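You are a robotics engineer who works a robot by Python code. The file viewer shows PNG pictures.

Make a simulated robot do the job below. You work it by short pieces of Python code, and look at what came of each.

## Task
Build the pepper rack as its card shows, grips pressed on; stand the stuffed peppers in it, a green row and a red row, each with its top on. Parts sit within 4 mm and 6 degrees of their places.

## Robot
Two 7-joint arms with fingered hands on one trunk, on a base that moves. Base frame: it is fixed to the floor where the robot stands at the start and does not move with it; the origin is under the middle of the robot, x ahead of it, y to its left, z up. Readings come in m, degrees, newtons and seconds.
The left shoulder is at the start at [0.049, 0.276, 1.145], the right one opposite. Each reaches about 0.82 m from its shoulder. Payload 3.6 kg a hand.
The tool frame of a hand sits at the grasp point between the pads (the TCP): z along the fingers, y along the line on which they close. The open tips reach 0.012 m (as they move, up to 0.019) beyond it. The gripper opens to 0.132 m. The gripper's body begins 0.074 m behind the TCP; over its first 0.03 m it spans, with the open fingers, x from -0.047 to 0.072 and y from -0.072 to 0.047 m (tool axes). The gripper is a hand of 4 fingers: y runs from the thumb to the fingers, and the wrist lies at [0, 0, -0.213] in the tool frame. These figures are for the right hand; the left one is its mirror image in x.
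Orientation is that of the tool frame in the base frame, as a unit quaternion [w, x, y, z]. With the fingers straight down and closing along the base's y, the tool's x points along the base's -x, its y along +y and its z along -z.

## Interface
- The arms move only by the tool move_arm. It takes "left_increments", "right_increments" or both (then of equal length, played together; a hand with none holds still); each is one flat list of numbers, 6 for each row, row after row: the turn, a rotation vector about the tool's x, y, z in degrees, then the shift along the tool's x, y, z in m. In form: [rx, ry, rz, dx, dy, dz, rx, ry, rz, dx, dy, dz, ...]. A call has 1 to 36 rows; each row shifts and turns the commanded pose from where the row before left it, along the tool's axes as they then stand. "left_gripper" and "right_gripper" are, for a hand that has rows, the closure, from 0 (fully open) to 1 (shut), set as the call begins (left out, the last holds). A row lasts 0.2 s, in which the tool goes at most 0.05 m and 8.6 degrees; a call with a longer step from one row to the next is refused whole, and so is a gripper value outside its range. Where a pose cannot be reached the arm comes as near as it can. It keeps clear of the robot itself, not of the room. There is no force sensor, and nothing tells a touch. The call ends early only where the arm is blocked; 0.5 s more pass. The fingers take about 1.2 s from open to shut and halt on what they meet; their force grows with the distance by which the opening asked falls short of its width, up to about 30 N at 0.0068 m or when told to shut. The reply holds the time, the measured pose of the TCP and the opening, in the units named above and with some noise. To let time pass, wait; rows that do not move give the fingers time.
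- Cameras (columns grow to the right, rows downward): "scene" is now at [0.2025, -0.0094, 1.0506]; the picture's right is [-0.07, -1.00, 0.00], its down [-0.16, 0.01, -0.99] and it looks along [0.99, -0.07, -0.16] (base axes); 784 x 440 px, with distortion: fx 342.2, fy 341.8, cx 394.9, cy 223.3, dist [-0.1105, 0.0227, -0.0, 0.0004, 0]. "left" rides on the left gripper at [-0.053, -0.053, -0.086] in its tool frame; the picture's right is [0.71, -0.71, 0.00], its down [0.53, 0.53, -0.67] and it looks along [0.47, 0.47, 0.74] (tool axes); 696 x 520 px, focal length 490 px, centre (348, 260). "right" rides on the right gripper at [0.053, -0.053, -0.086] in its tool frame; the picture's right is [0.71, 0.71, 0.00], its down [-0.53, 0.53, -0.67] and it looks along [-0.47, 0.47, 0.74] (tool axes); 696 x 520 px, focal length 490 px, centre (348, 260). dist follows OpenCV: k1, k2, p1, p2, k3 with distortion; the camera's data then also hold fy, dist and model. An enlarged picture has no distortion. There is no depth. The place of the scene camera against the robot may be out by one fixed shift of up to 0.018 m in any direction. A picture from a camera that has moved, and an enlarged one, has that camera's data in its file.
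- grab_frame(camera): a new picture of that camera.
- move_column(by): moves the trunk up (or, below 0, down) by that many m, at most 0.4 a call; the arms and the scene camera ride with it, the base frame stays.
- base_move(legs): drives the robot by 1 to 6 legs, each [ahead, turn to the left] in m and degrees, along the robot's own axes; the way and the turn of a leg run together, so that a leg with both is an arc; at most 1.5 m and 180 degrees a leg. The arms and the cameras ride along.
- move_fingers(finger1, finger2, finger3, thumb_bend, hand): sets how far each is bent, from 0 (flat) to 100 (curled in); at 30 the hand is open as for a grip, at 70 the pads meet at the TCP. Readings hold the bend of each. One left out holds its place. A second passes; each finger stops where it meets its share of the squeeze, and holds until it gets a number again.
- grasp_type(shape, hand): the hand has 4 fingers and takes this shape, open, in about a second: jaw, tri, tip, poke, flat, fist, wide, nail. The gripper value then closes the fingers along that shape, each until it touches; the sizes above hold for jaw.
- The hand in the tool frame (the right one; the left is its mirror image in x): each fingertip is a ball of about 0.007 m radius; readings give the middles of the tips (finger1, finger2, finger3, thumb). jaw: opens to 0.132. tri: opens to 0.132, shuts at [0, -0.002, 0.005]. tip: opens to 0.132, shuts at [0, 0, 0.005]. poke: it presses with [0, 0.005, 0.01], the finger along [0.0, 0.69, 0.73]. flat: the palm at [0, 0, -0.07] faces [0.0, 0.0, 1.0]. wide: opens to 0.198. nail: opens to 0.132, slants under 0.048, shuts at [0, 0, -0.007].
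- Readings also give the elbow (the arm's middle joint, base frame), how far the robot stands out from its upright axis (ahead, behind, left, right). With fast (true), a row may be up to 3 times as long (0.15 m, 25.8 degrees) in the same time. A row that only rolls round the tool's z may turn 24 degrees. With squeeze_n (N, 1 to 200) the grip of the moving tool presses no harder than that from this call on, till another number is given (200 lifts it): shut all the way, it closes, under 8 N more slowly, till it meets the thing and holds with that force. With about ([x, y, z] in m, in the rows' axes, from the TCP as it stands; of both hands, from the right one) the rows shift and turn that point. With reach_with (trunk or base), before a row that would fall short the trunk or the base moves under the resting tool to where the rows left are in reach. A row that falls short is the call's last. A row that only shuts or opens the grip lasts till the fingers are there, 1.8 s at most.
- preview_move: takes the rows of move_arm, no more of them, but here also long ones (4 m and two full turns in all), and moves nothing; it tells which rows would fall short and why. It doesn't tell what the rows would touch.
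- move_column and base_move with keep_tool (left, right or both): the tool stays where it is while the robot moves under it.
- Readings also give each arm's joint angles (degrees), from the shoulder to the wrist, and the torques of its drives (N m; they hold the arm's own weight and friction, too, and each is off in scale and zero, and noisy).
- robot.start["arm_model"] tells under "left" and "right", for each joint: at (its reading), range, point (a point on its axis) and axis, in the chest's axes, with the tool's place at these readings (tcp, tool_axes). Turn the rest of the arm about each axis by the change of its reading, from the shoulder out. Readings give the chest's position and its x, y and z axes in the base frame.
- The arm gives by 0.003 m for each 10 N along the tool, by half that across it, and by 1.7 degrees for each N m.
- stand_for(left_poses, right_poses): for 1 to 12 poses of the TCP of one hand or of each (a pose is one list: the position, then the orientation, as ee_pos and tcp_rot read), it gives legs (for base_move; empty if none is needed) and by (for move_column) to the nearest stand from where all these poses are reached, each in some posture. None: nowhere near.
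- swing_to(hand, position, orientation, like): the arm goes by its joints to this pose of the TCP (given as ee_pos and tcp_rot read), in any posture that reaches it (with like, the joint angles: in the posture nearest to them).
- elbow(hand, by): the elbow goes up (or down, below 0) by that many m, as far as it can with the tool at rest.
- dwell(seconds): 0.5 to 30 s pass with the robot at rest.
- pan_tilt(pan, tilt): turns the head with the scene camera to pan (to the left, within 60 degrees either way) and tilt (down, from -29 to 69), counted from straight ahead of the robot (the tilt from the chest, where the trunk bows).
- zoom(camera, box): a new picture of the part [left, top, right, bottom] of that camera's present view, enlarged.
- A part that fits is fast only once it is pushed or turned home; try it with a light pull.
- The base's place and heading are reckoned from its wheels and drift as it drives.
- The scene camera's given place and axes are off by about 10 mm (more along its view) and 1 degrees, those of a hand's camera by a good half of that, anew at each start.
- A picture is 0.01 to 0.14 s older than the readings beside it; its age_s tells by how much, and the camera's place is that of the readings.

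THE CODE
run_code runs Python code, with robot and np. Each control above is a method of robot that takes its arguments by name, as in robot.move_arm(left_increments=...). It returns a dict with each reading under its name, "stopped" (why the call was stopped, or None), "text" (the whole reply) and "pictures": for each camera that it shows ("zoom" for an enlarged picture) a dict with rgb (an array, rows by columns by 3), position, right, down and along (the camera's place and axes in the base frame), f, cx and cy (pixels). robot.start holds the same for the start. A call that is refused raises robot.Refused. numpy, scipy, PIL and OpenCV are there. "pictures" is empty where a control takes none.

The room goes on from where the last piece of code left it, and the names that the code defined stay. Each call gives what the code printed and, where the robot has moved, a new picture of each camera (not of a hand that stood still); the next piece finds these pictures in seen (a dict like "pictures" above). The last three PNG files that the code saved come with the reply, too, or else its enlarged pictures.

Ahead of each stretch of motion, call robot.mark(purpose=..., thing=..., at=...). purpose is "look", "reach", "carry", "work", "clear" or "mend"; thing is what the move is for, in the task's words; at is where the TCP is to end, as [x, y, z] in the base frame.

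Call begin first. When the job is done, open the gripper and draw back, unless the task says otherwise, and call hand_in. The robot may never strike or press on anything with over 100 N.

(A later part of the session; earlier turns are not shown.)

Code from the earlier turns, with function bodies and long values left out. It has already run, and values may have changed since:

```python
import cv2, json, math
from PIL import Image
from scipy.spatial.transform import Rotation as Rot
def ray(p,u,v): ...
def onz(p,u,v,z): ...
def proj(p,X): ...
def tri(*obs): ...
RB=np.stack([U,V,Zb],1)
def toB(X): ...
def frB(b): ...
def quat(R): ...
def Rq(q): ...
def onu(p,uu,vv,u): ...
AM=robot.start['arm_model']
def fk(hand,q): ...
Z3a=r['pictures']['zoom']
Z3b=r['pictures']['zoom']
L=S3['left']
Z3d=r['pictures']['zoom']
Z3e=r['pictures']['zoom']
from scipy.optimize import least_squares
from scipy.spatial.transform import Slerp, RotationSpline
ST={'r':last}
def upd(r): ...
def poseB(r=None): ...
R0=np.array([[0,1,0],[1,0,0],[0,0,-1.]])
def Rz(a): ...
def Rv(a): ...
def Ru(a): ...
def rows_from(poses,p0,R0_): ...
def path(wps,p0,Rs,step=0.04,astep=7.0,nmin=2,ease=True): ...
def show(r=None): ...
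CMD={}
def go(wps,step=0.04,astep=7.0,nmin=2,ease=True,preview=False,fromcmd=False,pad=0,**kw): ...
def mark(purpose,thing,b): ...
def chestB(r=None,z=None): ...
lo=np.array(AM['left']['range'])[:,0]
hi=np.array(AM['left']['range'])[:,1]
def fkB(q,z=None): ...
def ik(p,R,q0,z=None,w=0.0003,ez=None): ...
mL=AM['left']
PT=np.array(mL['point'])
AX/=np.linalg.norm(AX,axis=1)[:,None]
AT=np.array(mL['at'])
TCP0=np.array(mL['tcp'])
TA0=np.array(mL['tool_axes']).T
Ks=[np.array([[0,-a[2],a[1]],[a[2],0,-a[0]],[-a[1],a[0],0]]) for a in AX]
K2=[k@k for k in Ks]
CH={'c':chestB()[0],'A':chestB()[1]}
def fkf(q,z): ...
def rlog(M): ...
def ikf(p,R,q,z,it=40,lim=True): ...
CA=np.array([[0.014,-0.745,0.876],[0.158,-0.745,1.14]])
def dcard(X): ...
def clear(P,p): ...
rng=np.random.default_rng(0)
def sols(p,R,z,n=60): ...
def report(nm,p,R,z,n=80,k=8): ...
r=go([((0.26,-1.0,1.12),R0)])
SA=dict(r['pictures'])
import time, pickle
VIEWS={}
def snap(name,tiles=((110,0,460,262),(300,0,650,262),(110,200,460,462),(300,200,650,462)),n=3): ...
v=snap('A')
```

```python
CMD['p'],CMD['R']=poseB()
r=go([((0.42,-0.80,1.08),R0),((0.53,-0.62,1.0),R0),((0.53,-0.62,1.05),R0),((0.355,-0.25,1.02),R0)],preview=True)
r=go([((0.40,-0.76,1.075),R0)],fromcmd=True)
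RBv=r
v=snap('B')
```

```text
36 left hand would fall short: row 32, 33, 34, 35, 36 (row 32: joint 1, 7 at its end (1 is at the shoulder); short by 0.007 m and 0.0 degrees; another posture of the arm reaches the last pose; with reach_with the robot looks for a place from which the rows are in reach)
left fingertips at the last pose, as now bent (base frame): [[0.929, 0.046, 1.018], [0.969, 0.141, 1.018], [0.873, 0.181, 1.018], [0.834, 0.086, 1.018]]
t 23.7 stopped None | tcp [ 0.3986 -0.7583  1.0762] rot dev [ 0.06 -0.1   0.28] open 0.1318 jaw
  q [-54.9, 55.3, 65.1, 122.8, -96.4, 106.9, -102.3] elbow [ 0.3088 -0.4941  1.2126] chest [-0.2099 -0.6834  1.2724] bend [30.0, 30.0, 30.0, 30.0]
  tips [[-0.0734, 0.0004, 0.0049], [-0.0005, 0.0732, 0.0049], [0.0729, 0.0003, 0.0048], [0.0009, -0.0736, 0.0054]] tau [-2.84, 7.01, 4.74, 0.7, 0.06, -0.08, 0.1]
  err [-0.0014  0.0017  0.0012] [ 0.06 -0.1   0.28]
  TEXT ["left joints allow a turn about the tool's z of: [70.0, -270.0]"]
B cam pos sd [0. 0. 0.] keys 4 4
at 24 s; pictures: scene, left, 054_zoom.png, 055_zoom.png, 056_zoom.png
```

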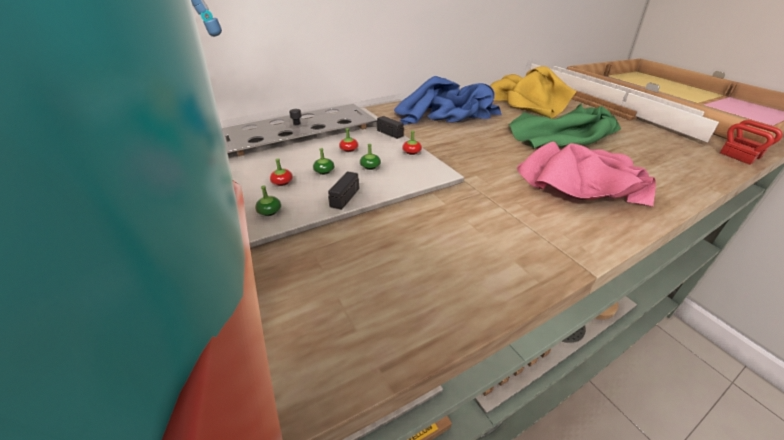

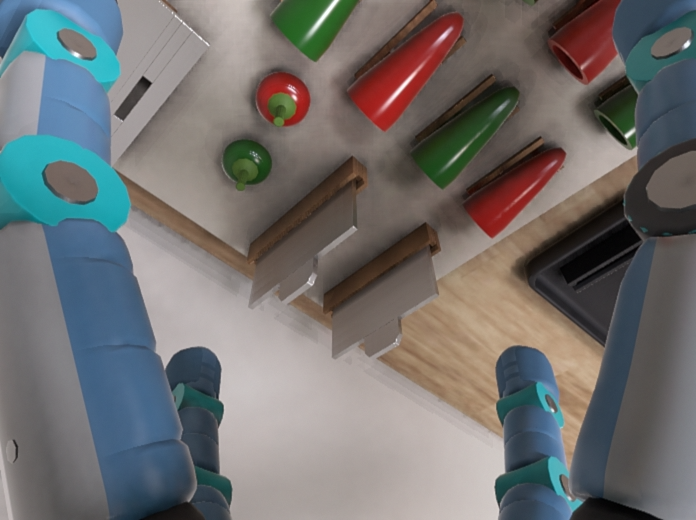

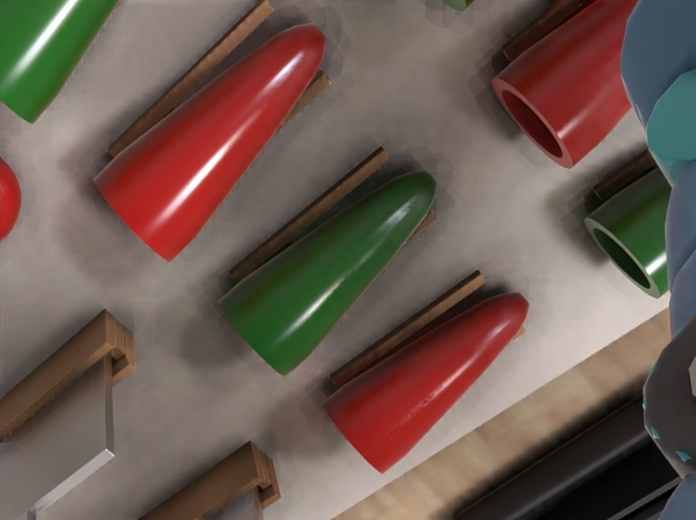

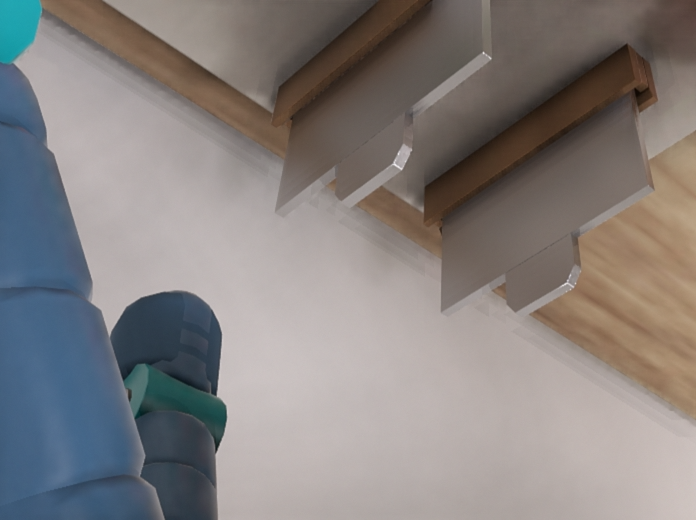

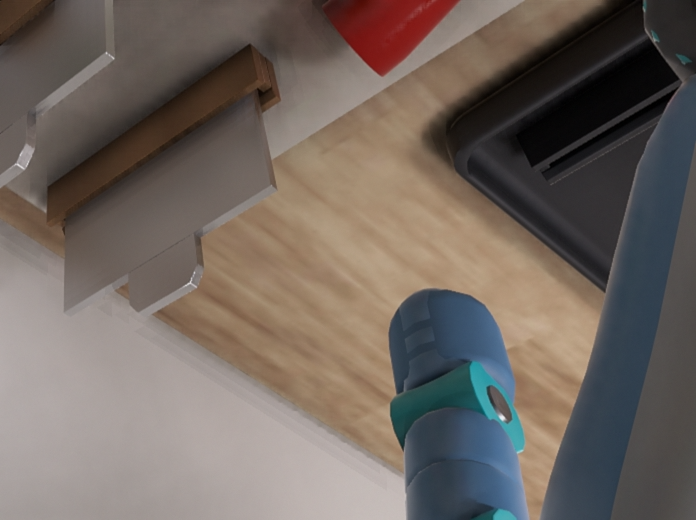

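```python
def track(q,poses,z,sub=4,k=0,qn=None,W=None):
    q=np.array(q,float); p,R,_,_=fkf(q,z); out=[]
    for pp,RR in poses:
        sl=Slerp([0,1],Rot.from_matrix([R,RR]))
        for j in range(1,sub+1):
            if k:
                _,_,_,J=fkf(q,z); N=np.eye(7)-np.linalg.pinv(J)@J; q=np.clip(q+k*N@(qn-q),lo,hi)
            q,e,P=ikf(p+(pp-p)*j/sub,sl(j/sub).as_matrix(),q,z)
        p,R=pp,RR; out.append((q.copy(),e,P))
    return out
qa=[96.3, 47.2, -55.4, 83.8, -77.8, 113.2, -28.6]; qb=[65.2, 107.7, -66.6, 120.5, -75.6, 79.9, -62.9]; qc=[-54.9, 55.3, 65.1, 122.8, -96.4, 106.9, -102.3]
z=1.2715
for k,qn in [(0,None),(0.02,(lo+hi)/2),(0.05,(lo+hi)/2),(0.02,AT),(0.05,AT),(0.2,AT)]:
  print(k)
  for q0,q1 in ((qa,qb),(qb,qc)):
    p0,Ra,_,_=fkf(np.array(q0),z); p1,Rb_,_,_=fkf(np.array(q1),z)
    o=track(q0,path([(p1,Rb_)],p0,Ra),z,k=k,qn=qn); print('  ',o[-1][0].round(0),round(o[-1][1],4),o[-1][2][3],'true',q1)
A_=VIEWS['A']['tiles'];B_=VIEWS['B']['tiles']
for nm,obs in {'p1 front shoulder':[(Z3d,493,360),(A_[3],341,471),(B_[3],273,186)],
 'p1 back shoulder':[(Z3d,295,464),(B_[3],64,310)],
 'p2 front shoulder':[(Z3d,335,263),(A_[3],252,418),(B_[3],109,53)],
 'p2 back shoulder':[(Z3d,136,376),(A_[3],113,483),(B_[2],276,211)],
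 'greenD stem':[(Z3d,133,173),(A_[3],115,358),(VIEWS['B']['full'],240,187)],
 'redD stem':[(Z3d,208,93),(A_[3],170,307),(VIEWS['B']['full'],279,122)]}.items():
    X,e=tri(*obs); print(nm,toB(X),np.round(e,4))
```

```text
0
   [ 51. 107. -52. 120. -75.  81. -63.] 0.0 [ 0.3693 -0.7342  1.3722] true [65.2, 107.7, -66.6, 120.5, -75.6, 79.9, -62.9]
   [  34.  147.  -90.  124.  -58.   40. -120.] 0.0178 [ 0.2667 -0.6576  1.5153] true [-54.9, 55.3, 65.1, 122.8, -96.4, 106.9, -102.3]
0.02
   [ 49. 107. -49. 120. -75.  81. -63.] 0.0001 [ 0.3695 -0.7342  1.3712] true [65.2, 107.7, -66.6, 120.5, -75.6, 79.9, -62.9]
   [  17.  147.  -82.  124.  -42.   32. -131.] 0.0117 [ 0.2735 -0.599   1.4898] true [-54.9, 55.3, 65.1, 122.8, -96.4, 106.9, -102.3]
0.05
   [ 42. 107. -42. 120. -75.  82. -63.] 0.0001 [ 0.3703 -0.7341  1.3681] true [65.2, 107.7, -66.6, 120.5, -75.6, 79.9, -62.9]
   [  53.  147.  -98.  124.  -70.   50. -111.] 0.0099 [ 0.2702 -0.6199  1.5021] true [-54.9, 55.3, 65.1, 122.8, -96.4, 106.9, -102.3]
0.02
   [ 59. 108. -60. 120. -75.  80. -63.] 0.0 [ 0.3686 -0.7343  1.3749] true [65.2, 107.7, -66.6, 120.5, -75.6, 79.9, -62.9]
   [  18.  147.  -82.  124.  -43.   33. -131.] 0.0117 [ 0.2734 -0.5996  1.4902] true [-54.9, 55.3, 65.1, 122.8, -96.4, 106.9, -102.3]
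0.05
   [ 65. 108. -67. 121. -76.  80. -63.] 0.0 [ 0.3681 -0.7344  1.3768] true [65.2, 107.7, -66.6, 120.5, -75.6, 79.9, -62.9]
   [  36.  147.  -90.  125.  -59.   42. -119.] 0.0144 [ 0.2859 -0.556   1.4455] true [-54.9, 55.3, 65.1, 122.8, -96.4, 106.9, -102.3]
0.2
   [ 74. 108. -76. 121. -76.  79. -63.] 0.0 [ 0.3675 -0.7346  1.379 ] true [65.2, 107.7, -66.6, 120.5, -75.6, 79.9, -62.9]
   [  23.  147.  -85.  124.  -49.   35. -126.] 0.0064 [ 0.279  -0.5758  1.4702] true [-54.9, 55.3, 65.1, 122.8, -96.4, 106.9, -102.3]
p1 front shoulder [ 0.4711 -0.6039  0.9346] [0.002  0.0013 0.0022]
p1 back shoulder [ 0.5717 -0.6044  0.9338] [0.0019 0.0019]
p2 front shoulder [ 0.4708 -0.6828  0.9347] [0.0024 0.0009 0.0018]
p2 back shoulder [ 0.5738 -0.6815  0.9311] [0.0025 0.0016 0.001 ]
greenD stem [ 0.5173 -0.737   0.9017] [0.0026 0.0018 0.0009]
redD stem [ 0.4663 -0.7485  0.9017] [0.0028 0.0014 0.0015]
at 24 s; pictures: none, as the robot has not moved
```

```python
# camera correction: rotation (camera axes, rad) and shift (camera axes, m)
CAL=np.zeros(6)
def camB(p,cal=None,dp=None):
    cal=CAL if cal is None else cal
    Rc=np.stack([p['right'],p['down'],p['along']],1); u_,_,vt=np.linalg.svd(Rc); Rc=RB.T@(u_@vt); c=toB(p['position'])
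    c=c+Rc@cal[3:6]; Rc=Rc@Rot.from_rotvec(cal[:3]).as_matrix()
    if dp is not None: c=c+dp[3:]; Rc=Rot.from_rotvec(dp[:3]).as_matrix()@Rc
    return c,Rc
def pj(p,X,cal=None,dp=None):
    c,Rc=camB(p,cal,dp); q=(np.asarray(X,float)-c)@Rc
    return np.stack([p['cx']+p['f']*q[...,0]/q[...,2],p['cy']+p['f']*q[...,1]/q[...,2]],-1)
def ry(p,u,v,cal=None):
    c,Rc=camB(p,cal); d=Rc@np.array([(u-p['cx'])/p['f'],(v-p['cy'])/p['f'],1]); return c,d/np.linalg.norm(d)
def oz(p,u,v,z,ax=2):
    c,d=ry(p,u,v); return c+d*(z-c[ax])/d[ax]
def trB(*obs):
    A=np.zeros((3,3));b=np.zeros(3);rs=[]
    for p,u,v in obs:
        o,d=ry(p,u,v);M=np.eye(3)-np.outer(d,d);A+=M;b+=M@o;rs.append((o,d))
    X=np.linalg.solve(A,b)
    return X,np.round([float(np.linalg.norm(np.cross(X-o,d))) for o,d in rs],4)
def rect(ps,z,ur,vr,res=0.0005):
    # top view: picture up = +u, picture right = -v
    if isinstance(ps,dict): ps=[ps]
    us=np.arange(ur[1],ur[0],-res); vs=np.arange(vr[1],vr[0],-res)
    G=np.stack(list(np.meshgrid(us,vs,indexing='ij'))+[np.full((len(us),len(vs)),z)],-1)
    out=np.zeros(G.shape,np.uint8)
    for p in ps:
        uv=pj(p,G).astype(np.float32); h,w=p['rgb'].shape[:2]
        m=(uv[...,0]>=0)&(uv[...,0]<w-1)&(uv[...,1]>=0)&(uv[...,1]<h-1)
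        im=cv2.remap(np.ascontiguousarray(p['rgb']),uv[...,0],uv[...,1],cv2.INTER_CUBIC); out[m]=im[m]
    return out
VIEWS['L']={'full':L,'tiles':[Z3b,Z3a,Z3d,Z3e]}
for n in 'LAB':
    v=VIEWS[n]; Image.fromarray(rect([v['full']]+v['tiles'],0.878,(0.1,0.65),(-1.15,-0.35),0.0007)).save(f'r{n}.png')
```

```text
at 24 s; pictures: rL.png, rA.png, rB.png
```

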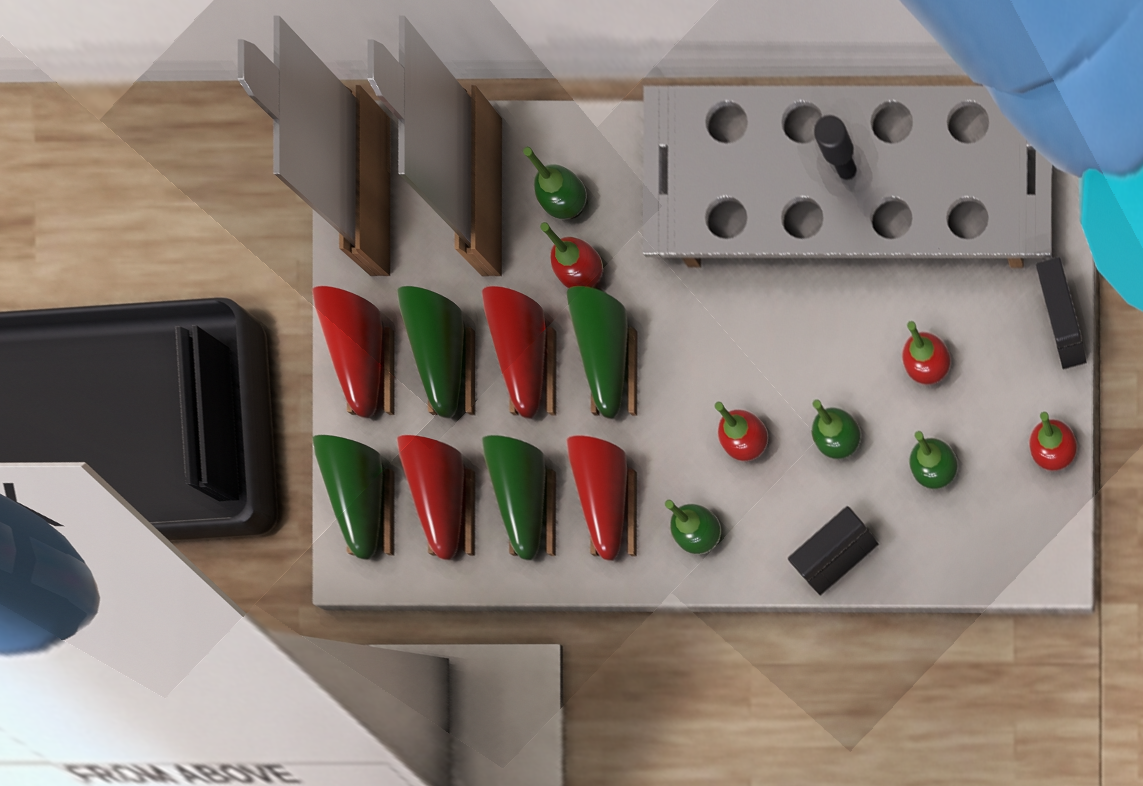

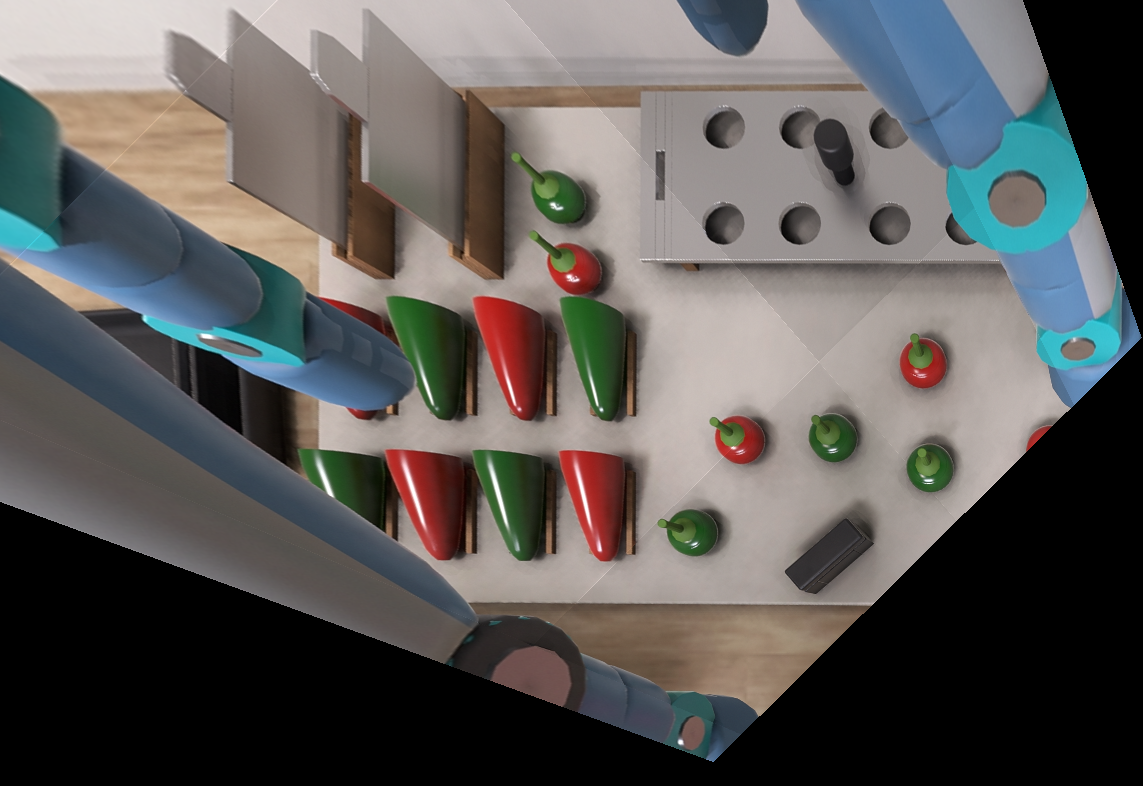

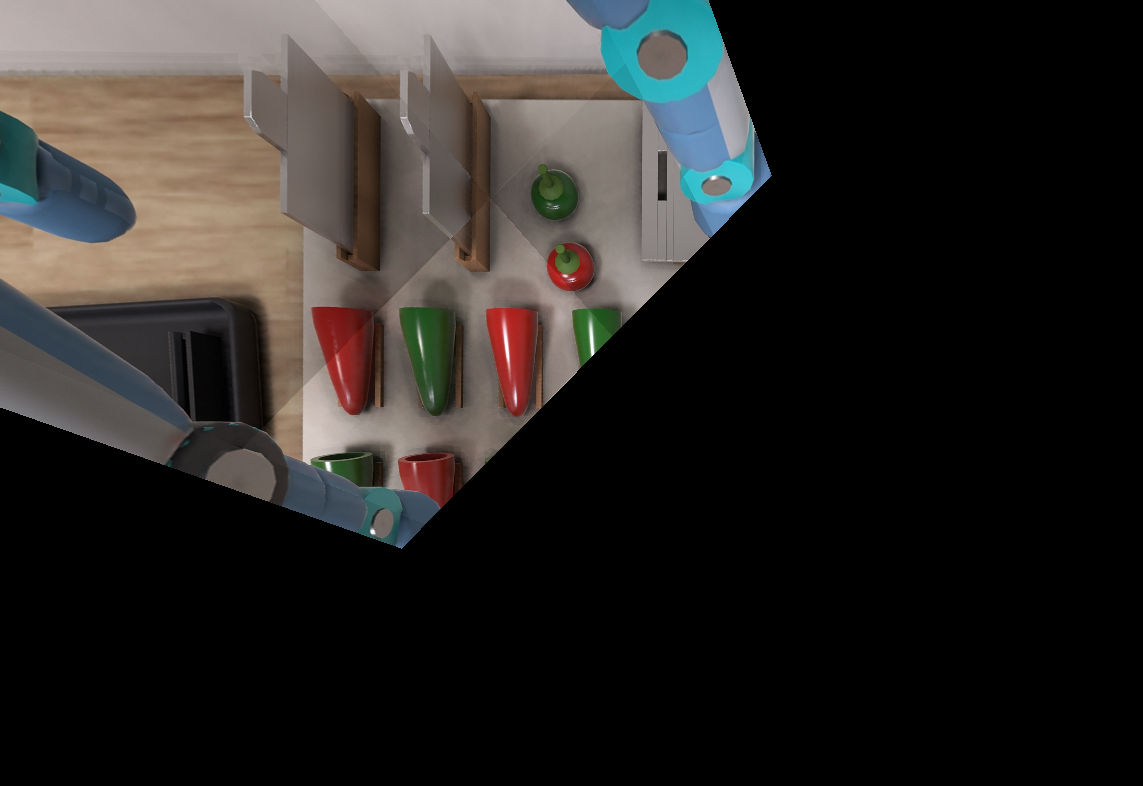

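```python
OBS={}
def ob(name,view,t,u,v):
    p=VIEWS[view]['tiles'][t] if t is not None else VIEWS[view]['full']
    OBS.setdefault(name,{})[view]=[p,float(u),float(v)]
# L tiles: 0 Z3b,1 Z3a,2 Z3d,3 Z3e
for name,l in {
'gD':[('L',2,133,173),('A',3,115,358),('B',0,259,372)],
'rD':[('L',2,208,93),('A',3,170,307),('B',0,336,243)],
's2f':[('L',2,338,92),('A',3,240,302),('B',1,106,309)],
's1f':[('L',2,491,192),('A',3,325,359),('B',3,250,44)],
's2b':[('L',2,124,271),('A',3,99,410),('B',2,272,125)],
'p1f':[('L',2,492,359),('A',3,341,470),('B',3,272,186)],
'p2f':[('L',2,335,262),('A',3,251,419),('B',3,108,51)],
'p2b':[('L',2,136,376),('A',3,113,483),('B',2,276,211)],
'p1b':[('L',2,295,464),('B',3,64,310)],
'tpc':[('L',0,461,441),('A',2,472,227),('B',0,198,88)],
'rC':[('L',1,79,106),('A',1,197,440)],
'gC':[('L',1,230,73),('A',1,390,391)],
'gB':[('L',0,428,268),('A',1,73,340)],
'h2':[('L',0,236,329),('A',2,143,63)],
'h3':[('L',0,313,379),('A',2,261,139)],
'h4':[('L',0,375,418),('A',2,351,196)],
'h8':[('L',0,316,462),('A',2,267,260)],
'r7':[('L',1,321,271),('A',3,410,234),('B',1,381,146)],
}.items():
    for a in l: ob(name,*a)
def montage(items,fn,half=14,sc=5,cols=9):
    from PIL import ImageDraw
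    W=2*half*sc; rows=(len(items)+cols-1)//cols; M=Image.new('RGB',(cols*(W+4),rows*(W+4)),'white'); d=ImageDraw.Draw(M)
    for i,(lab,p,u,v) in enumerate(items):
        T=np.array([[sc,0,W/2-u*sc],[0,sc,W/2-v*sc]],float)
        c=cv2.warpAffine(np.ascontiguousarray(p['rgb']),T,(W,W),flags=cv2.INTER_CUBIC).astype(float)
        c=np.clip((c-c.min())/(c.max()-c.min()+1)*255,0,255).astype(np.uint8)
        x,y=(i%cols)*(W+4),(i//cols)*(W+4); M.paste(Image.fromarray(c),(x,y))
        for a,b in (((-10,0),(-3,0)),((3,0),(10,0)),((0,-10),(0,-3)),((0,3),(0,10))): d.line([x+W/2+a[0],y+W/2+a[1],x+W/2+b[0],y+W/2+b[1]],fill=(0,255,255))
        d.text((x+2,y+2),lab,fill=(255,255,0))
    M.save(fn)
montage([(n+' '+v,*o) for n in OBS for v,o in OBS[n].items() if not n.startswith('h')],'m.png')
```

```text
at 24 s; pictures: m.png
```

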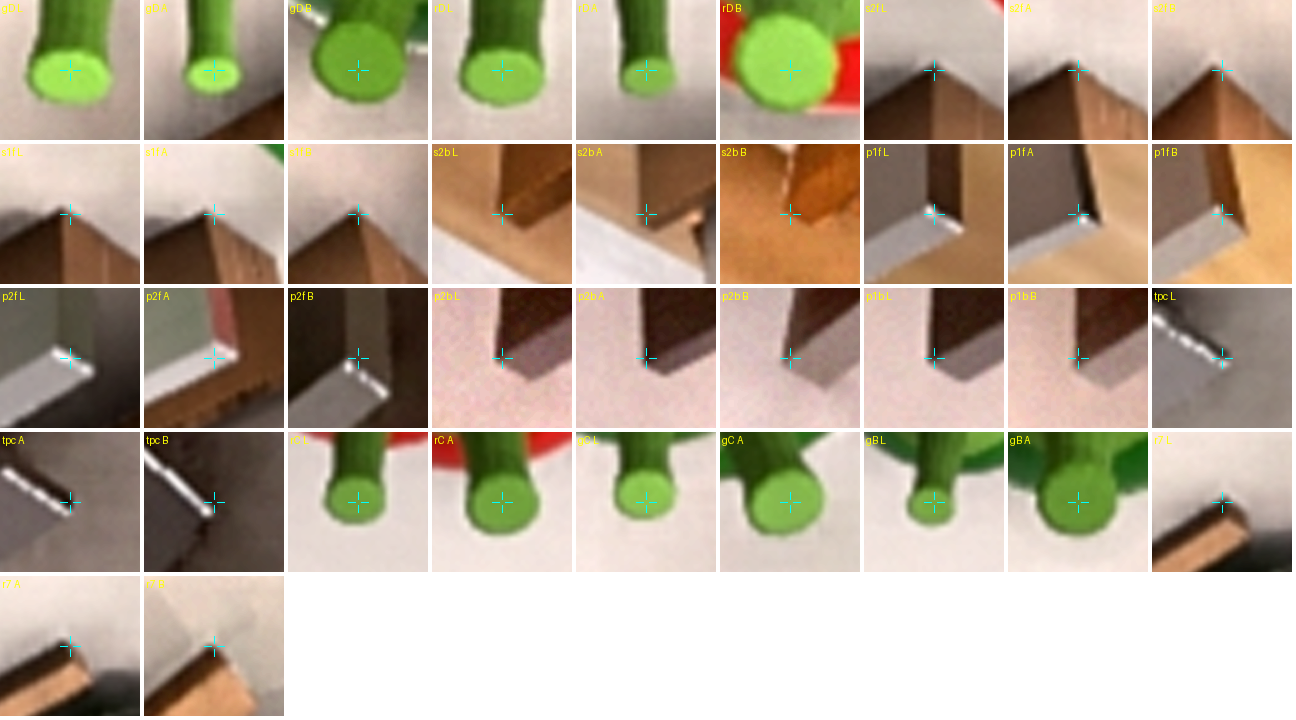

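```python
def fix(n,v,dx,dy,sc=5): OBS[n][v][1]+=dx/sc; OBS[n][v][2]+=dy/sc
for a in [('gD','L',0,7),('gD','A',-1,6),('gD','B',2,-7),('rD','L',0,7),('rD','A',2,7),('rD','B',-4,-8),('s2f','L',0,-7),('s2f','A',-3,-8),('s2f','B',-3,-7),
('s1f','L',-5,-8),('s1f','A',-5,-6),('s1f','B',0,-5),('s2b','L',-4,0),('s2b','A',-7,3),('s2b','B',-8,-3),('p1f','L',-5,-5),('p1f','A',0,2),('p1f','B',-3,-7),
('p2f','L',-15,-7),('p2f','A',0,-11),('p2f','B',-12,6),('p2b','L',-6,1),('p2b','A',-2,3),('p2b','B',-7,5),('p1b','L',-4,4),('p1b','B',-3,6),
('tpc','L',5,6),('tpc','A',0,10),('tpc','B',-3,11),('rC','L',-3,-1),('rC','A',0,2),('gC','L',-1,-7),('gC','A',-3,0),('gB','L',-3,5),('gB','A',-1,-1),('r7','L',0,-3),('r7','A',-3,-6),('r7','B',0,0)]: fix(*a)
DP={}; PTS={}
def BA(sig_t=0.005,verbose=True,extra=None,sp=0.0004,sr=0.07):
    global CAL
    names=[n for n in OBS if len(OBS[n])>=2]; views=sorted({v for n in names for v in OBS[n]})
    X0=np.array([trB(*OBS[n].values())[0] for n in names]); nv=len(views)
    def un(x): return x[:6],dict(zip(views,x[6:6+6*nv].reshape(-1,6))),x[6+6*nv:].reshape(-1,3)
    def res(x):
        cal,dp,X=un(x); e=[]
        for i,n in enumerate(names):
            for v,(p,a,b) in OBS[n].items(): e.append((pj(p,X[i],cal,dp[v])-[a,b])/0.8)
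        e.append(cal[:3]/np.radians(0.7)); e.append(cal[3:]/sig_t)
        for v in views: e.append(dp[v][:3]/np.radians(sr)); e.append(dp[v][3:]/sp)
        if extra: e.append(extra(cal,dict(zip(names,X)),dp))
        return np.concatenate(e)
    s=least_squares(res,np.r_[CAL,np.zeros(6*nv),X0.ravel()],x_scale=1e-3,loss='soft_l1',f_scale=2)
    cal,dp,X=un(s.x); CAL=cal.copy(); DP.update(dp); PTS.update(dict(zip(names,X)))
    cov=np.linalg.inv(s.jac.T@s.jac); sd=np.sqrt(np.diag(cov))[:6]
    print('cal rot',np.degrees(cal[:3]).round(3),'+-',np.degrees(sd[:3]).round(2),'shift',cal[3:],'+-',sd[3:],'cost',s.cost)
    for v in views: print(v,np.degrees(dp[v][:3]).round(2),dp[v][3:])
    if verbose:
        for i,n in enumerate(names): print(n,X[i],{v:(pj(p,X[i],cal,dp[v])-[a,b]).round(1).tolist() for v,(p,a,b) in OBS[n].items()})
BA()
```

```text
cal rot [-0.142  0.512  0.333] +- [0.11 0.16 0.33] shift [ 0.0004  0.0001 -0.    ] +- [0.005 0.005 0.005] cost 6.4074715506126205
A [ 0.02 -0.06 -0.01] [0.0001 0.0001 0.    ]
B [-0.02  0.02  0.04] [-0.0001 -0.0001 -0.    ]
L [ 0.01  0.04 -0.03] [-0.0001 -0.      0.    ]
gD [ 0.5117 -0.7346  0.9059] {'L': [-0.0, 0.1], 'A': [0.2, -0.2], 'B': [-0.1, 0.0]}
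rD [ 0.4616 -0.7458  0.9058] {'L': [0.1, -0.0], 'A': [0.1, -0.0], 'B': [-0.2, 0.0]}
s2f [ 0.4615 -0.6851  0.8685] {'L': [0.5, 0.2], 'A': [-0.4, -0.1], 'B': [-0.3, -0.1]}
s1f [ 0.4624 -0.6045  0.868 ] {'L': [0.1, 0.0], 'A': [-0.6, 0.2], 'B': [0.3, -0.1]}
s2b [ 0.5746 -0.6849  0.8887] {'L': [-0.5, -0.3], 'A': [-0.2, 0.9], 'B': [0.6, -0.1]}
p1f [ 0.4685 -0.5999  0.9359] {'L': [-0.1, -0.2], 'A': [1.0, -0.1], 'B': [-0.4, 0.2]}
p2f [ 0.4679 -0.6801  0.9362] {'L': [-0.3, 0.3], 'A': [0.1, -0.5], 'B': [0.1, -0.0]}
p2b [ 0.5675 -0.6806  0.9356] {'L': [-0.0, -0.1], 'A': [0.1, 0.1], 'B': [0.0, 0.1]}
p1b [ 0.5655 -0.603   0.938 ] {'L': [-0.2, -0.0], 'B': [0.2, 0.0]}
tpc [ 0.4647 -0.7959  0.8816] {'L': [0.3, 0.1], 'A': [0.1, -0.2], 'B': [-0.2, 0.1]}
rC [ 0.3413 -0.8629  0.9062] {'L': [-0.0, -0.1], 'A': [0.0, 0.0]}
gC [ 0.2757 -0.8297  0.9069] {'L': [0.0, 0.0], 'A': [-0.0, -0.0]}
gB [ 0.3428 -0.9282  0.9055] {'L': [0.0, 0.0], 'A': [-0.0, -0.0]}
h2 [ 0.4838 -0.9711  0.8854] {'L': [-0.1, 0.1], 'A': [0.1, -0.0]}
h3 [ 0.4798 -0.9121  0.8912] {'L': [-0.2, -0.1], 'A': [0.2, 0.0]}
h4 [ 0.4847 -0.857   0.886 ] {'L': [-0.0, -0.1], 'A': [0.0, 0.1]}
h8 [ 0.5491 -0.858   0.8872] {'L': [0.0, -0.0], 'A': [-0.0, 0.0]}
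r7 [ 0.3631 -0.6656  0.8687] {'L': [0.9, 0.0], 'A': [-0.9, 0.4], 'B': [0.0, -0.2]}
at 24 s; pictures: none, as the robot has not moved
```

```python
Bt=VIEWS['B']['tiles']
for nm,uv in {'tab base front':(195,233),'tab chamfer lo':(197,266),'tab top front':(191,281),'tab top back':(137,311),'tab back lo':(129,302),'tab base back':(128,272)}.items():
    print(nm,oz(Bt[3],*uv,-0.6005,ax=1))
print('thick',oz(Bt[3],277.5,189.5,0.936), oz(Bt[3],271.4,184.6,0.936))
print('wall foot',oz(Bt[3],400,480,0.862),oz(Bt[3],280,405,0.862))
def evalroute(q,wps,z,step=0.04):
    q=np.array(q,float); p,R,_,_=fkf(q,z); res=[]
    for w in wps:
        seg=w if isinstance(w,list) else [w]
        ps=path(seg,p,R,step=step); o=track(q,ps,z,sub=2)
        Q=np.array([q]+[x[0] for x in o]); mar=np.minimum(Q-lo,hi-Q).min(); dq=np.abs(np.diff(Q,axis=0)).max(); err=max(x[1] for x in o)
        cl=np.array([clear(x[2],pp[0]) for x,pp in zip(o,ps)]).min(0)
        q=Q[-1]; p,R=ps[-1]; res.append((q,mar,dq,err,cl,o[-1][2][3]))
    return res
def prr(res):
    for q,mar,dq,err,cl,el in res: print('    ',q.round(0),'mar',round(mar),'dq',round(dq),'err',round(err,3),'clr',cl.round(3),'elb',el.round(2))
def route1(R):
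    P=lambda *a:(np.array(a),R)
    return [P(0.517,-0.6,0.95),[P(0.517,-0.6,1.0),P(0.355,-0.25,1.0)],P(0.355,-0.25,0.945),[P(0.355,-0.25,1.0),P(0.517,-0.68,1.0)],P(0.517,-0.68,0.95),[P(0.517,-0.68,1.0),P(0.36,-0.5,1.0)],P(0.36,-0.5,0.945),
       [P(0.36,-0.5,1.0),P(0.517,-0.94,0.98)],P(0.517,-0.94,0.905),[P(0.517,-0.94,1.0),P(0.36,-0.37,1.02)],P(0.36,-0.37,0.96),[P(0.36,-0.37,1.02),P(0.42,-1.08,0.95)],P(0.42,-1.08,0.885),[P(0.42,-1.08,1.0),P(0.355,-0.25,1.02)]]
t0=time.time()
best={}
for z in (1.27,):
  for yaw in (0,90,180,270):
    R=Rz(yaw)@R0; s=[x for x in sols((0.517,-0.6,1.01),R,z,50) if x[1][3][2]>z+0.03 and x[0][2]<0]
    out=[]
    for q,P in s[:10]:
        res=evalroute(q,route1(R),z); nok=0
        for x in res:
            if x[1]<1 or x[3]>0.001: break
            nok+=1
        out.append((nok,min(x[1] for x in res[:max(nok,1)]),q,res))
    out.sort(key=lambda x:(-x[0],-x[1])); print(z,yaw,[(o[0],round(o[1])) for o in out],time.time()-t0)
    if out: print(out[0][2].round(0)); prr(out[0][3]); best[(z,yaw)]=out[0]
```

```text
tab base front [ 0.502  -0.6005  0.9372]
tab chamfer lo [ 0.5028 -0.6005  0.9515]
tab top front [ 0.506  -0.6005  0.9561]
tab top back [ 0.531  -0.6005  0.9553]
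tab back lo [ 0.5345 -0.6005  0.9494]
tab base back [ 0.5343 -0.6005  0.9359]
thick [ 0.4686 -0.5964  0.936 ] [ 0.4686 -0.5997  0.936 ]
wall foot [ 0.6177 -0.2572  0.862 ] [ 0.6171 -0.3825  0.862 ]
1.27 0 [(7, 11), (6, 6), (1, 6), (1, 3), (1, 3), (1, 2), (0, 0), (0, 0), (0, 0), (0, 0)] 40.48663377761841
[-34. 126. -83.  93.  42.  42. 139.]
     [-33. 118. -77.  90.  39.  35. 141.] mar 21 dq 4 err 0.0 clr [0.102 0.038 0.063] elb [ 0.36 -0.7   1.39]
     [ -55.   80. -113.   72.   84.   76.   86.] mar 11 dq 8 err 0.0 clr [0.084 0.038 0.061] elb [ 0.35 -0.53  1.28]
     [ -51.   76. -112.   68.   85.   71.   87.] mar 11 dq 3 err 0.0 clr [0.075 0.2   0.204] elb [ 0.34 -0.52  1.25]
     [-39. 130. -67.  94.  34.  37. 154.] mar 11 dq 12 err 0.0 clr [0.078 0.038 0.05 ] elb [ 0.34 -0.75  1.43]
     [-43. 123. -58.  92.  28.  30. 159.] mar 13 dq 4 err 0.0 clr [0.105 0.038 0.057] elb [ 0.36 -0.73  1.4 ]
     [ -19.  124. -115.  120.   73.   40.   86.] mar 13 dq 14 err 0.0 clr [0.103 0.038 0.038] elb [ 0.34 -0.69  1.43]
     [ -16.  116. -114.  117.   83.   37.   79.] mar 23 dq 5 err 0.0 clr [0.099 0.191 0.059] elb [ 0.36 -0.68  1.39]
     [-66. 147. -29.  86.  43.  37. 172.] mar 0 dq 9 err 0.053 clr [0.101 0.048 0.03 ] elb [ 0.29 -0.86  1.41]
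     [-66. 147. -23.  93.  44.  24. 172.] mar 0 dq 6 err 0.085 clr [0.114 0.052 0.089] elb [ 0.29 -0.86  1.41]
     [ -25.  102. -136.  100.   80.   69.   81.] mar 0 dq 11 err 0.075 clr [0.092 0.043 0.029] elb [ 0.38 -0.64  1.33]
     [ -23.   96. -133.   97.   86.   64.   79.] mar 11 dq 3 err 0.0 clr [0.084 0.176 0.152] elb [ 0.38 -0.63  1.3 ]
     [-66. 147.  -7.  95.  48.  14. 172.] mar 0 dq 14 err 0.111 clr [0.086 0.144 0.027] elb [ 0.29 -0.87  1.41]
     [-66. 147.  -5.  99.  49.   9. 172.] mar 0 dq 3 err 0.126 clr [0.114 0.148 0.094] elb [ 0.29 -0.87  1.41]
     [ -42.   75. -142.   72.   97.   90.   86.] mar 0 dq 25 err 0.119 clr [0.069 0.124 0.033] elb [ 0.35 -0.54  1.24]
1.27 90 [(1, 21), (1, 21), (1, 21), (1, 19), (0, 0), (0, 0), (0, 0), (0, 0), (0, 0), (0, 0)] 87.89420342445374
[ -33.  126.  -84.   93.   41.   42. -131.]
     [ -32.  118.  -78.   90.   38.   35. -129.] mar 21 dq 4 err 0.0 clr [0.102 0.038 0.063] elb [ 0.36 -0.7   1.39]
     [ -66.   79.  -95.   62.   71.   72. -172.] mar 0 dq 30 err 0.028 clr [0.092 0.038 0.061] elb [ 0.33 -0.51  1.29]
     [ -66.   75.  -85.   60.   67.   63. -172.] mar 0 dq 5 err 0.027 clr [0.087 0.174 0.187] elb [ 0.32 -0.5   1.28]
     [ -19.  128.  -79.   95.   17.   34. -104.] mar 0 dq 62 err 0.029 clr [0.088 0.038 0.04 ] elb [ 0.34 -0.72  1.44]
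     [ -21.  121.  -75.   92.   14.   28. -102.] mar 19 dq 4 err 0.0 clr [0.102 0.038 0.05 ] elb [ 0.36 -0.71  1.4 ]
     [  19.  135. -142.  119.   49.   25. -168.] mar 4 dq 14 err 0.0 clr [0.102 0.038 0.029] elb [ 0.31 -0.63  1.46]
     [  27.  125. -147.  115.   58.   23. -172.] mar 0 dq 4 err 0.017 clr [0.103 0.182 0.038] elb [ 0.34 -0.64  1.42]
     [-66. 123.   9.  71. -37.  45. -37.] mar 0 dq 35 err 0.041 clr [0.102 0.037 0.026] elb [ 0.33 -0.81  1.39]
     [-66. 122.   4.  80. -47.  30. -26.] mar 0 dq 10 err 0.091 clr [0.111 0.039 0.087] elb [ 0.34 -0.8   1.39]
     [  27.  147. -147.  110.    4.   27. -133.] mar 0 dq 19 err 0.088 clr [0.102 0.036 0.026] elb [ 0.26 -0.59  1.5 ]
     [  35.  147. -147.  112.  -16.   21. -112.] mar 0 dq 11 err 0.11 clr [0.104 0.179 0.058] elb [ 0.27 -0.58  1.48]
     [-66. 147.   5.  82. -17.  34. -30.] mar 0 dq 18 err 0.101 clr [0.102 0.143 0.028] elb [ 0.28 -0.87  1.41]
     [-66. 147.   3.  89. -18.  24. -29.] mar 0 dq 5 err 0.1 clr [0.114 0.148 0.095] elb [ 0.28 -0.87  1.41]
     [  25.  147. -147.  107.   -6.   28. -124.] mar 0 dq 17 err 0.173 clr [0.102 0.138 0.032] elb [ 0.26 -0.6   1.5 ]
1.27 180 [(7, 8), (7, 8), (1, 8), (1, 5), (0, 1), (0, 1), (0, 0), (0, 0), (0, 0), (0, 0)] 127.12679934501648
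[ -29.  126.  -86.   93. -141.  -41.  141.]
     [ -28.  118.  -82.   90. -143.  -34.  142.] mar 21 dq 4 err 0.0 clr [0.101 0.038 0.061] elb [ 0.36 -0.7   1.39]
     [ -52.   80. -119.   72.  -93.  -78.   86.] mar 14 dq 8 err 0.0 clr [0.081 0.038 0.059] elb [ 0.35 -0.53  1.27]
     [ -48.   75. -117.   68.  -92.  -73.   87.] mar 14 dq 3 err 0.0 clr [0.071 0.2   0.212] elb [ 0.34 -0.53  1.24]
     [ -35.  130.  -69.   95. -150.  -36.  157.] mar 14 dq 13 err 0.0 clr [0.074 0.038 0.047] elb [ 0.34 -0.74  1.43]
     [ -38.  122.  -62.   92. -156.  -30.  161.] mar 8 dq 4 err 0.0 clr [0.104 0.038 0.055] elb [ 0.36 -0.72  1.4 ]
     [ -11.  126. -122.  120. -110.  -38.   88.] mar 8 dq 15 err 0.0 clr [0.102 0.038 0.035] elb [ 0.34 -0.69  1.43]
     [  -7.  116. -123.  117.  -98.  -36.   80.] mar 21 dq 6 err 0.0 clr [0.099 0.193 0.054] elb [ 0.36 -0.67  1.39]
     [ -66.  147.  -29.   86. -137.  -37.  172.] mar 0 dq 9 err 0.053 clr [0.101 0.048 0.028] elb [ 0.29 -0.86  1.41]
     [ -66.  147.  -23.   93. -136.  -24.  172.] mar 0 dq 6 err 0.085 clr [0.114 0.052 0.089] elb [ 0.29 -0.86  1.41]
     [ -25.  102. -136.  100. -100.  -69.   81.] mar 0 dq 11 err 0.075 clr [0.092 0.043 0.029] elb [ 0.38 -0.64  1.33]
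     [ -23.   96. -133.   97.  -94.  -64.   79.] mar 11 dq 3 err 0.0 clr [0.084 0.176 0.152] elb [ 0.38 -0.63  1.3 ]
     [ -66.  147.   -7.   95. -132.  -14.  172.] mar 0 dq 14 err 0.111 clr [0.086 0.144 0.027] elb [ 0.29 -0.86  1.41]
     [ -66.  147.   -5.   99. -131.   -9.  172.] mar 0 dq 3 err 0.126 clr [0.114 0.148 0.094] elb [ 0.29 -0.87  1.41]
     [ -42.   75. -142.   72.  -83.  -90.   86.] mar 0 dq 25 err 0.12 clr [0.069 0.124 0.033] elb [ 0.35 -0.54  1.24]
1.27 270 [(3, 2), (1, 21), (1, 21), (1, 20), (1, 19), (1, 12), (1, 9), (1, 5), (0, 0), (0, 0)] 166.10750198364258
[  -8.  126. -100.   93.   27.   38.   58.]
     [  -7.  118. -100.   90.   29.   33.   57.] mar 21 dq 4 err 0.0 clr [0.099 0.038 0.054] elb [ 0.36 -0.69  1.39]
     [ -41.   75. -140.   71.   97.   87.   -4.] mar 2 dq 9 err 0.0 clr [0.067 0.038 0.051] elb [ 0.35 -0.54  1.23]
     [ -38.   70. -138.   67.  100.   81.   -2.] mar 7 dq 3 err 0.0 clr [0.055 0.2   0.248] elb [ 0.34 -0.53  1.21]
     [-17. 128. -80.  95.  15.  34.  77.] mar 1 dq 13 err 0.0 clr [0.059 0.038 0.04 ] elb [ 0.34 -0.71  1.44]
     [-18. 121. -77.  92.  12.  28.  79.] mar 19 dq 4 err 0.0 clr [0.102 0.038 0.049] elb [ 0.36 -0.7   1.4 ]
     [  23.  137. -143.  118.   44.   24.   16.] mar 4 dq 14 err 0.0 clr [0.102 0.038 0.029] elb [ 0.3  -0.62  1.47]
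     [  21.  120. -147.  115.   76.   31.   -8.] mar 0 dq 23 err 0.0 clr [0.102 0.195 0.039] elb [ 0.35 -0.66  1.4 ]
     [-66. 126.   5.  71. -31.  43. 140.] mar 0 dq 29 err 0.041 clr [0.102 0.038 0.026] elb [ 0.33 -0.82  1.4 ]
     [-66. 124.   2.  81. -42.  29. 151.] mar 0 dq 8 err 0.079 clr [0.111 0.041 0.086] elb [ 0.34 -0.8   1.39]
     [  27.  147. -147.  110.    4.   27.   47.] mar 0 dq 21 err 0.08 clr [0.102 0.036 0.026] elb [ 0.26 -0.59  1.5 ]
     [  35.  147. -147.  112.  -16.   21.   68.] mar 0 dq 11 err 0.11 clr [0.104 0.179 0.058] elb [ 0.27 -0.58  1.48]
     [-66. 147.   5.  82. -17.  34. 150.] mar 0 dq 18 err 0.101 clr [0.102 0.143 0.028] elb [ 0.28 -0.87  1.41]
     [-66. 147.   3.  89. -18.  24. 151.] mar 0 dq 5 err 0.1 clr [0.114 0.148 0.095] elb [ 0.28 -0.87  1.41]
     [  25.  147. -147.  107.   -6.   28.   56.] mar 0 dq 17 err 0.173 clr [0.102 0.138 0.032] elb [ 0.26 -0.6   1.5 ]
at 24 s; pictures: none, as the robot has not moved
```

```python
R3=Rz(270)@R0
Zc=1.2722
CH['c'],CH['A']=chestB()
def jpath(q0,q1,n=11,z=Zc):
    for s in np.linspace(0,1,n):
        q=np.array(q0)+(np.array(q1)-q0)*s; p,R,P,_=fkf(q,z)
        print(round(s,2),'tcp',p.round(3),'z',R[:,2].round(2),'elb',P[3].round(2),'wr',P[5].round(2),np.round(clear(P,p),3))
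qn=np.array(ST['r']['left_joint angles'])
for tgt,q0 in [((0.50,-0.6,1.04),[-35,126,-84,93,41,42,49]),((0.50,-0.6,1.04),[-35,126,-84,93,-139,-42,-131])]:
    q,e,P=ikf(np.array(tgt),R3,q0,Zc); print(q.round(1),e); jpath(qn,q)
```

```text
[-33.3 131.5 -86.5  98.3  44.4  44.3  45.6] 1.9879505697470163e-05
0.0 tcp [ 0.4   -0.757  1.078] z [-0. -0. -1.] elb [ 0.31 -0.49  1.21] wr [ 0.4  -0.76  1.29] [0.057 0.155 0.184]
0.1 tcp [ 0.328 -0.791  1.038] z [-0.31  0.08 -0.95] elb [ 0.34 -0.52  1.22] wr [ 0.39 -0.81  1.24] [0.064 0.162 0.235]
0.2 tcp [ 0.26  -0.797  1.016] z [-0.56  0.2  -0.8 ] elb [ 0.35 -0.56  1.24] wr [ 0.38 -0.84  1.19] [0.071 0.175 0.238]
0.3 tcp [ 0.209 -0.788  1.008] z [-0.74  0.29 -0.6 ] elb [ 0.37 -0.59  1.25] wr [ 0.37 -0.85  1.14] [0.076 0.187 0.222]
0.4 tcp [ 0.179 -0.777  1.005] z [-0.86  0.3  -0.41] elb [ 0.38 -0.61  1.27] wr [ 0.36 -0.84  1.09] [0.083 0.178 0.203]
0.5 tcp [ 0.171 -0.769  0.998] z [-0.93  0.21 -0.31] elb [ 0.38 -0.64  1.29] wr [ 0.37 -0.81  1.06] [0.085 0.174 0.181]
0.6 tcp [ 0.188 -0.76   0.982] z [-0.94  0.07 -0.33] elb [ 0.38 -0.66  1.32] wr [ 0.39 -0.77  1.05] [0.094 0.167 0.155]
0.7 tcp [ 0.233 -0.743  0.962] z [-0.87 -0.07 -0.49] elb [ 0.38 -0.69  1.35] wr [ 0.42 -0.73  1.07] [0.1   0.137 0.127]
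0.8 tcp [ 0.306 -0.711  0.952] z [-0.69 -0.14 -0.71] elb [ 0.37 -0.71  1.38] wr [ 0.45 -0.68  1.1 ] [0.103 0.102 0.096]
0.9 tcp [ 0.401 -0.662  0.972] z [-0.39 -0.11 -0.92] elb [ 0.35 -0.72  1.41] wr [ 0.48 -0.64  1.17] [0.107 0.072 0.065]
1.0 tcp [ 0.5  -0.6   1.04] z [ 0.  0. -1.] elb [ 0.33 -0.74  1.44] wr [ 0.5  -0.6   1.25] [0.107 0.055 0.039]
[ -33.3  131.5  -86.5   98.2 -135.6  -44.3 -134.4] 1.9991477730423318e-05
0.0 tcp [ 0.4   -0.757  1.078] z [-0. -0. -1.] elb [ 0.31 -0.49  1.21] wr [ 0.4  -0.76  1.29] [0.057 0.155 0.184]
0.1 tcp [ 0.396 -0.818  1.027] z [ 0.01 -0.05 -1.  ] elb [ 0.34 -0.52  1.22] wr [ 0.39 -0.81  1.24] [0.064 0.16  0.235]
0.2 tcp [ 0.385 -0.858  0.975] z [ 0.03 -0.09 -1.  ] elb [ 0.35 -0.56  1.24] wr [ 0.38 -0.84  1.19] [0.071 0.172 0.238]
0.3 tcp [ 0.376 -0.875  0.925] z [ 0.04 -0.11 -0.99] elb [ 0.37 -0.59  1.25] wr [ 0.37 -0.85  1.14] [0.076 0.183 0.222]
0.4 tcp [ 0.374 -0.87   0.883] z [ 0.06 -0.14 -0.99] elb [ 0.38 -0.61  1.27] wr [ 0.36 -0.84  1.09] [0.083 0.178 0.203]
0.5 tcp [ 0.382 -0.846  0.854] z [ 0.07 -0.15 -0.99] elb [ 0.38 -0.64  1.29] wr [ 0.37 -0.81  1.06] [0.089 0.174 0.181]
0.6 tcp [ 0.402 -0.807  0.843] z [ 0.06 -0.15 -0.99] elb [ 0.38 -0.66  1.32] wr [ 0.39 -0.78  1.05] [0.094 0.158 0.155]
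0.7 tcp [ 0.43  -0.757  0.854] z [ 0.05 -0.13 -0.99] elb [ 0.38 -0.69  1.35] wr [ 0.42 -0.73  1.07] [0.1   0.13  0.127]
0.8 tcp [ 0.461 -0.703  0.892] z [ 0.04 -0.1  -0.99] elb [ 0.37 -0.71  1.38] wr [ 0.45 -0.68  1.1 ] [0.103 0.097 0.096]
0.9 tcp [ 0.487 -0.649  0.955] z [ 0.02 -0.05 -1.  ] elb [ 0.35 -0.72  1.41] wr [ 0.48 -0.64  1.17] [0.107 0.07  0.065]
1.0 tcp [ 0.5  -0.6   1.04] z [ 0.  0. -1.] elb [ 0.33 -0.74  1.44] wr [ 0.5  -0.6   1.25] [0.107 0.055 0.039]
at 24 s; pictures: none, as the robot has not moved
```

```python
def jcheck(q0,q1,z=None,n=15):
    z=Zc if z is None else z
    o=[fkf(np.array(q0)+(np.array(q1)-np.array(q0))*s,z) for s in np.linspace(0,1,n)]
    Pp=np.array([x[0] for x in o]); a,b=Pp[0],Pp[-1]
    t=np.clip((Pp-a)@(b-a)/((b-a)@(b-a)+1e-9),0,1); dev=np.linalg.norm(Pp-(a+t[:,None]*(b-a)),axis=1).max()
    sink=min(a[2],b[2])-Pp[:,2].min(); tilt=max(np.degrees(np.arccos(-x[1][2,2]*0.999999)) for x in o)
    cl=np.array([clear(x[2],x[0]) for x in o]).min(0)
    return dict(sink=sink,dev=dev,tilt=tilt,zmin=Pp[:,2].min(),umax=Pp[:,0].max(),umin=Pp[:,0].min(),cl=cl)
out=[]
t0=time.time()
for k in range(250):
    tgt=np.array([rng.uniform(0.42,0.52),rng.uniform(-0.9,-0.68),rng.uniform(1.0,1.08)])
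    q,e,P=ikf(tgt,R3,[rng.uniform(-60,20),rng.uniform(120,145),rng.uniform(-80,0),100,rng.uniform(-50,20),40,100],Zc)
    if e>2e-4 or np.minimum(q-lo,hi-q).min()<3: continue
    c=jcheck(qn,q,n=9)
    if c['sink']<0.04 and c['zmin']>0.99: out.append((tgt,q,c))
print(len(out),time.time()-t0)
out2=[]
for tgt,q,c in out:
    if c['dev']>0.19: continue
    res=evalroute(q,[((0.517,-0.6,1.01),R3)],Zc); out2.append((res[0][0][0],tgt,q,c,res))
out2.sort(key=lambda x:x[0])
for _,tgt,q,c,res in out2[:8]:
    print(tgt.round(3),q.round(0),{k:np.round(v,3) for k,v in c.items()}); prr(res)
```

```text
0 1.3442249298095703
at 24 s; pictures: none, as the robot has not moved
```

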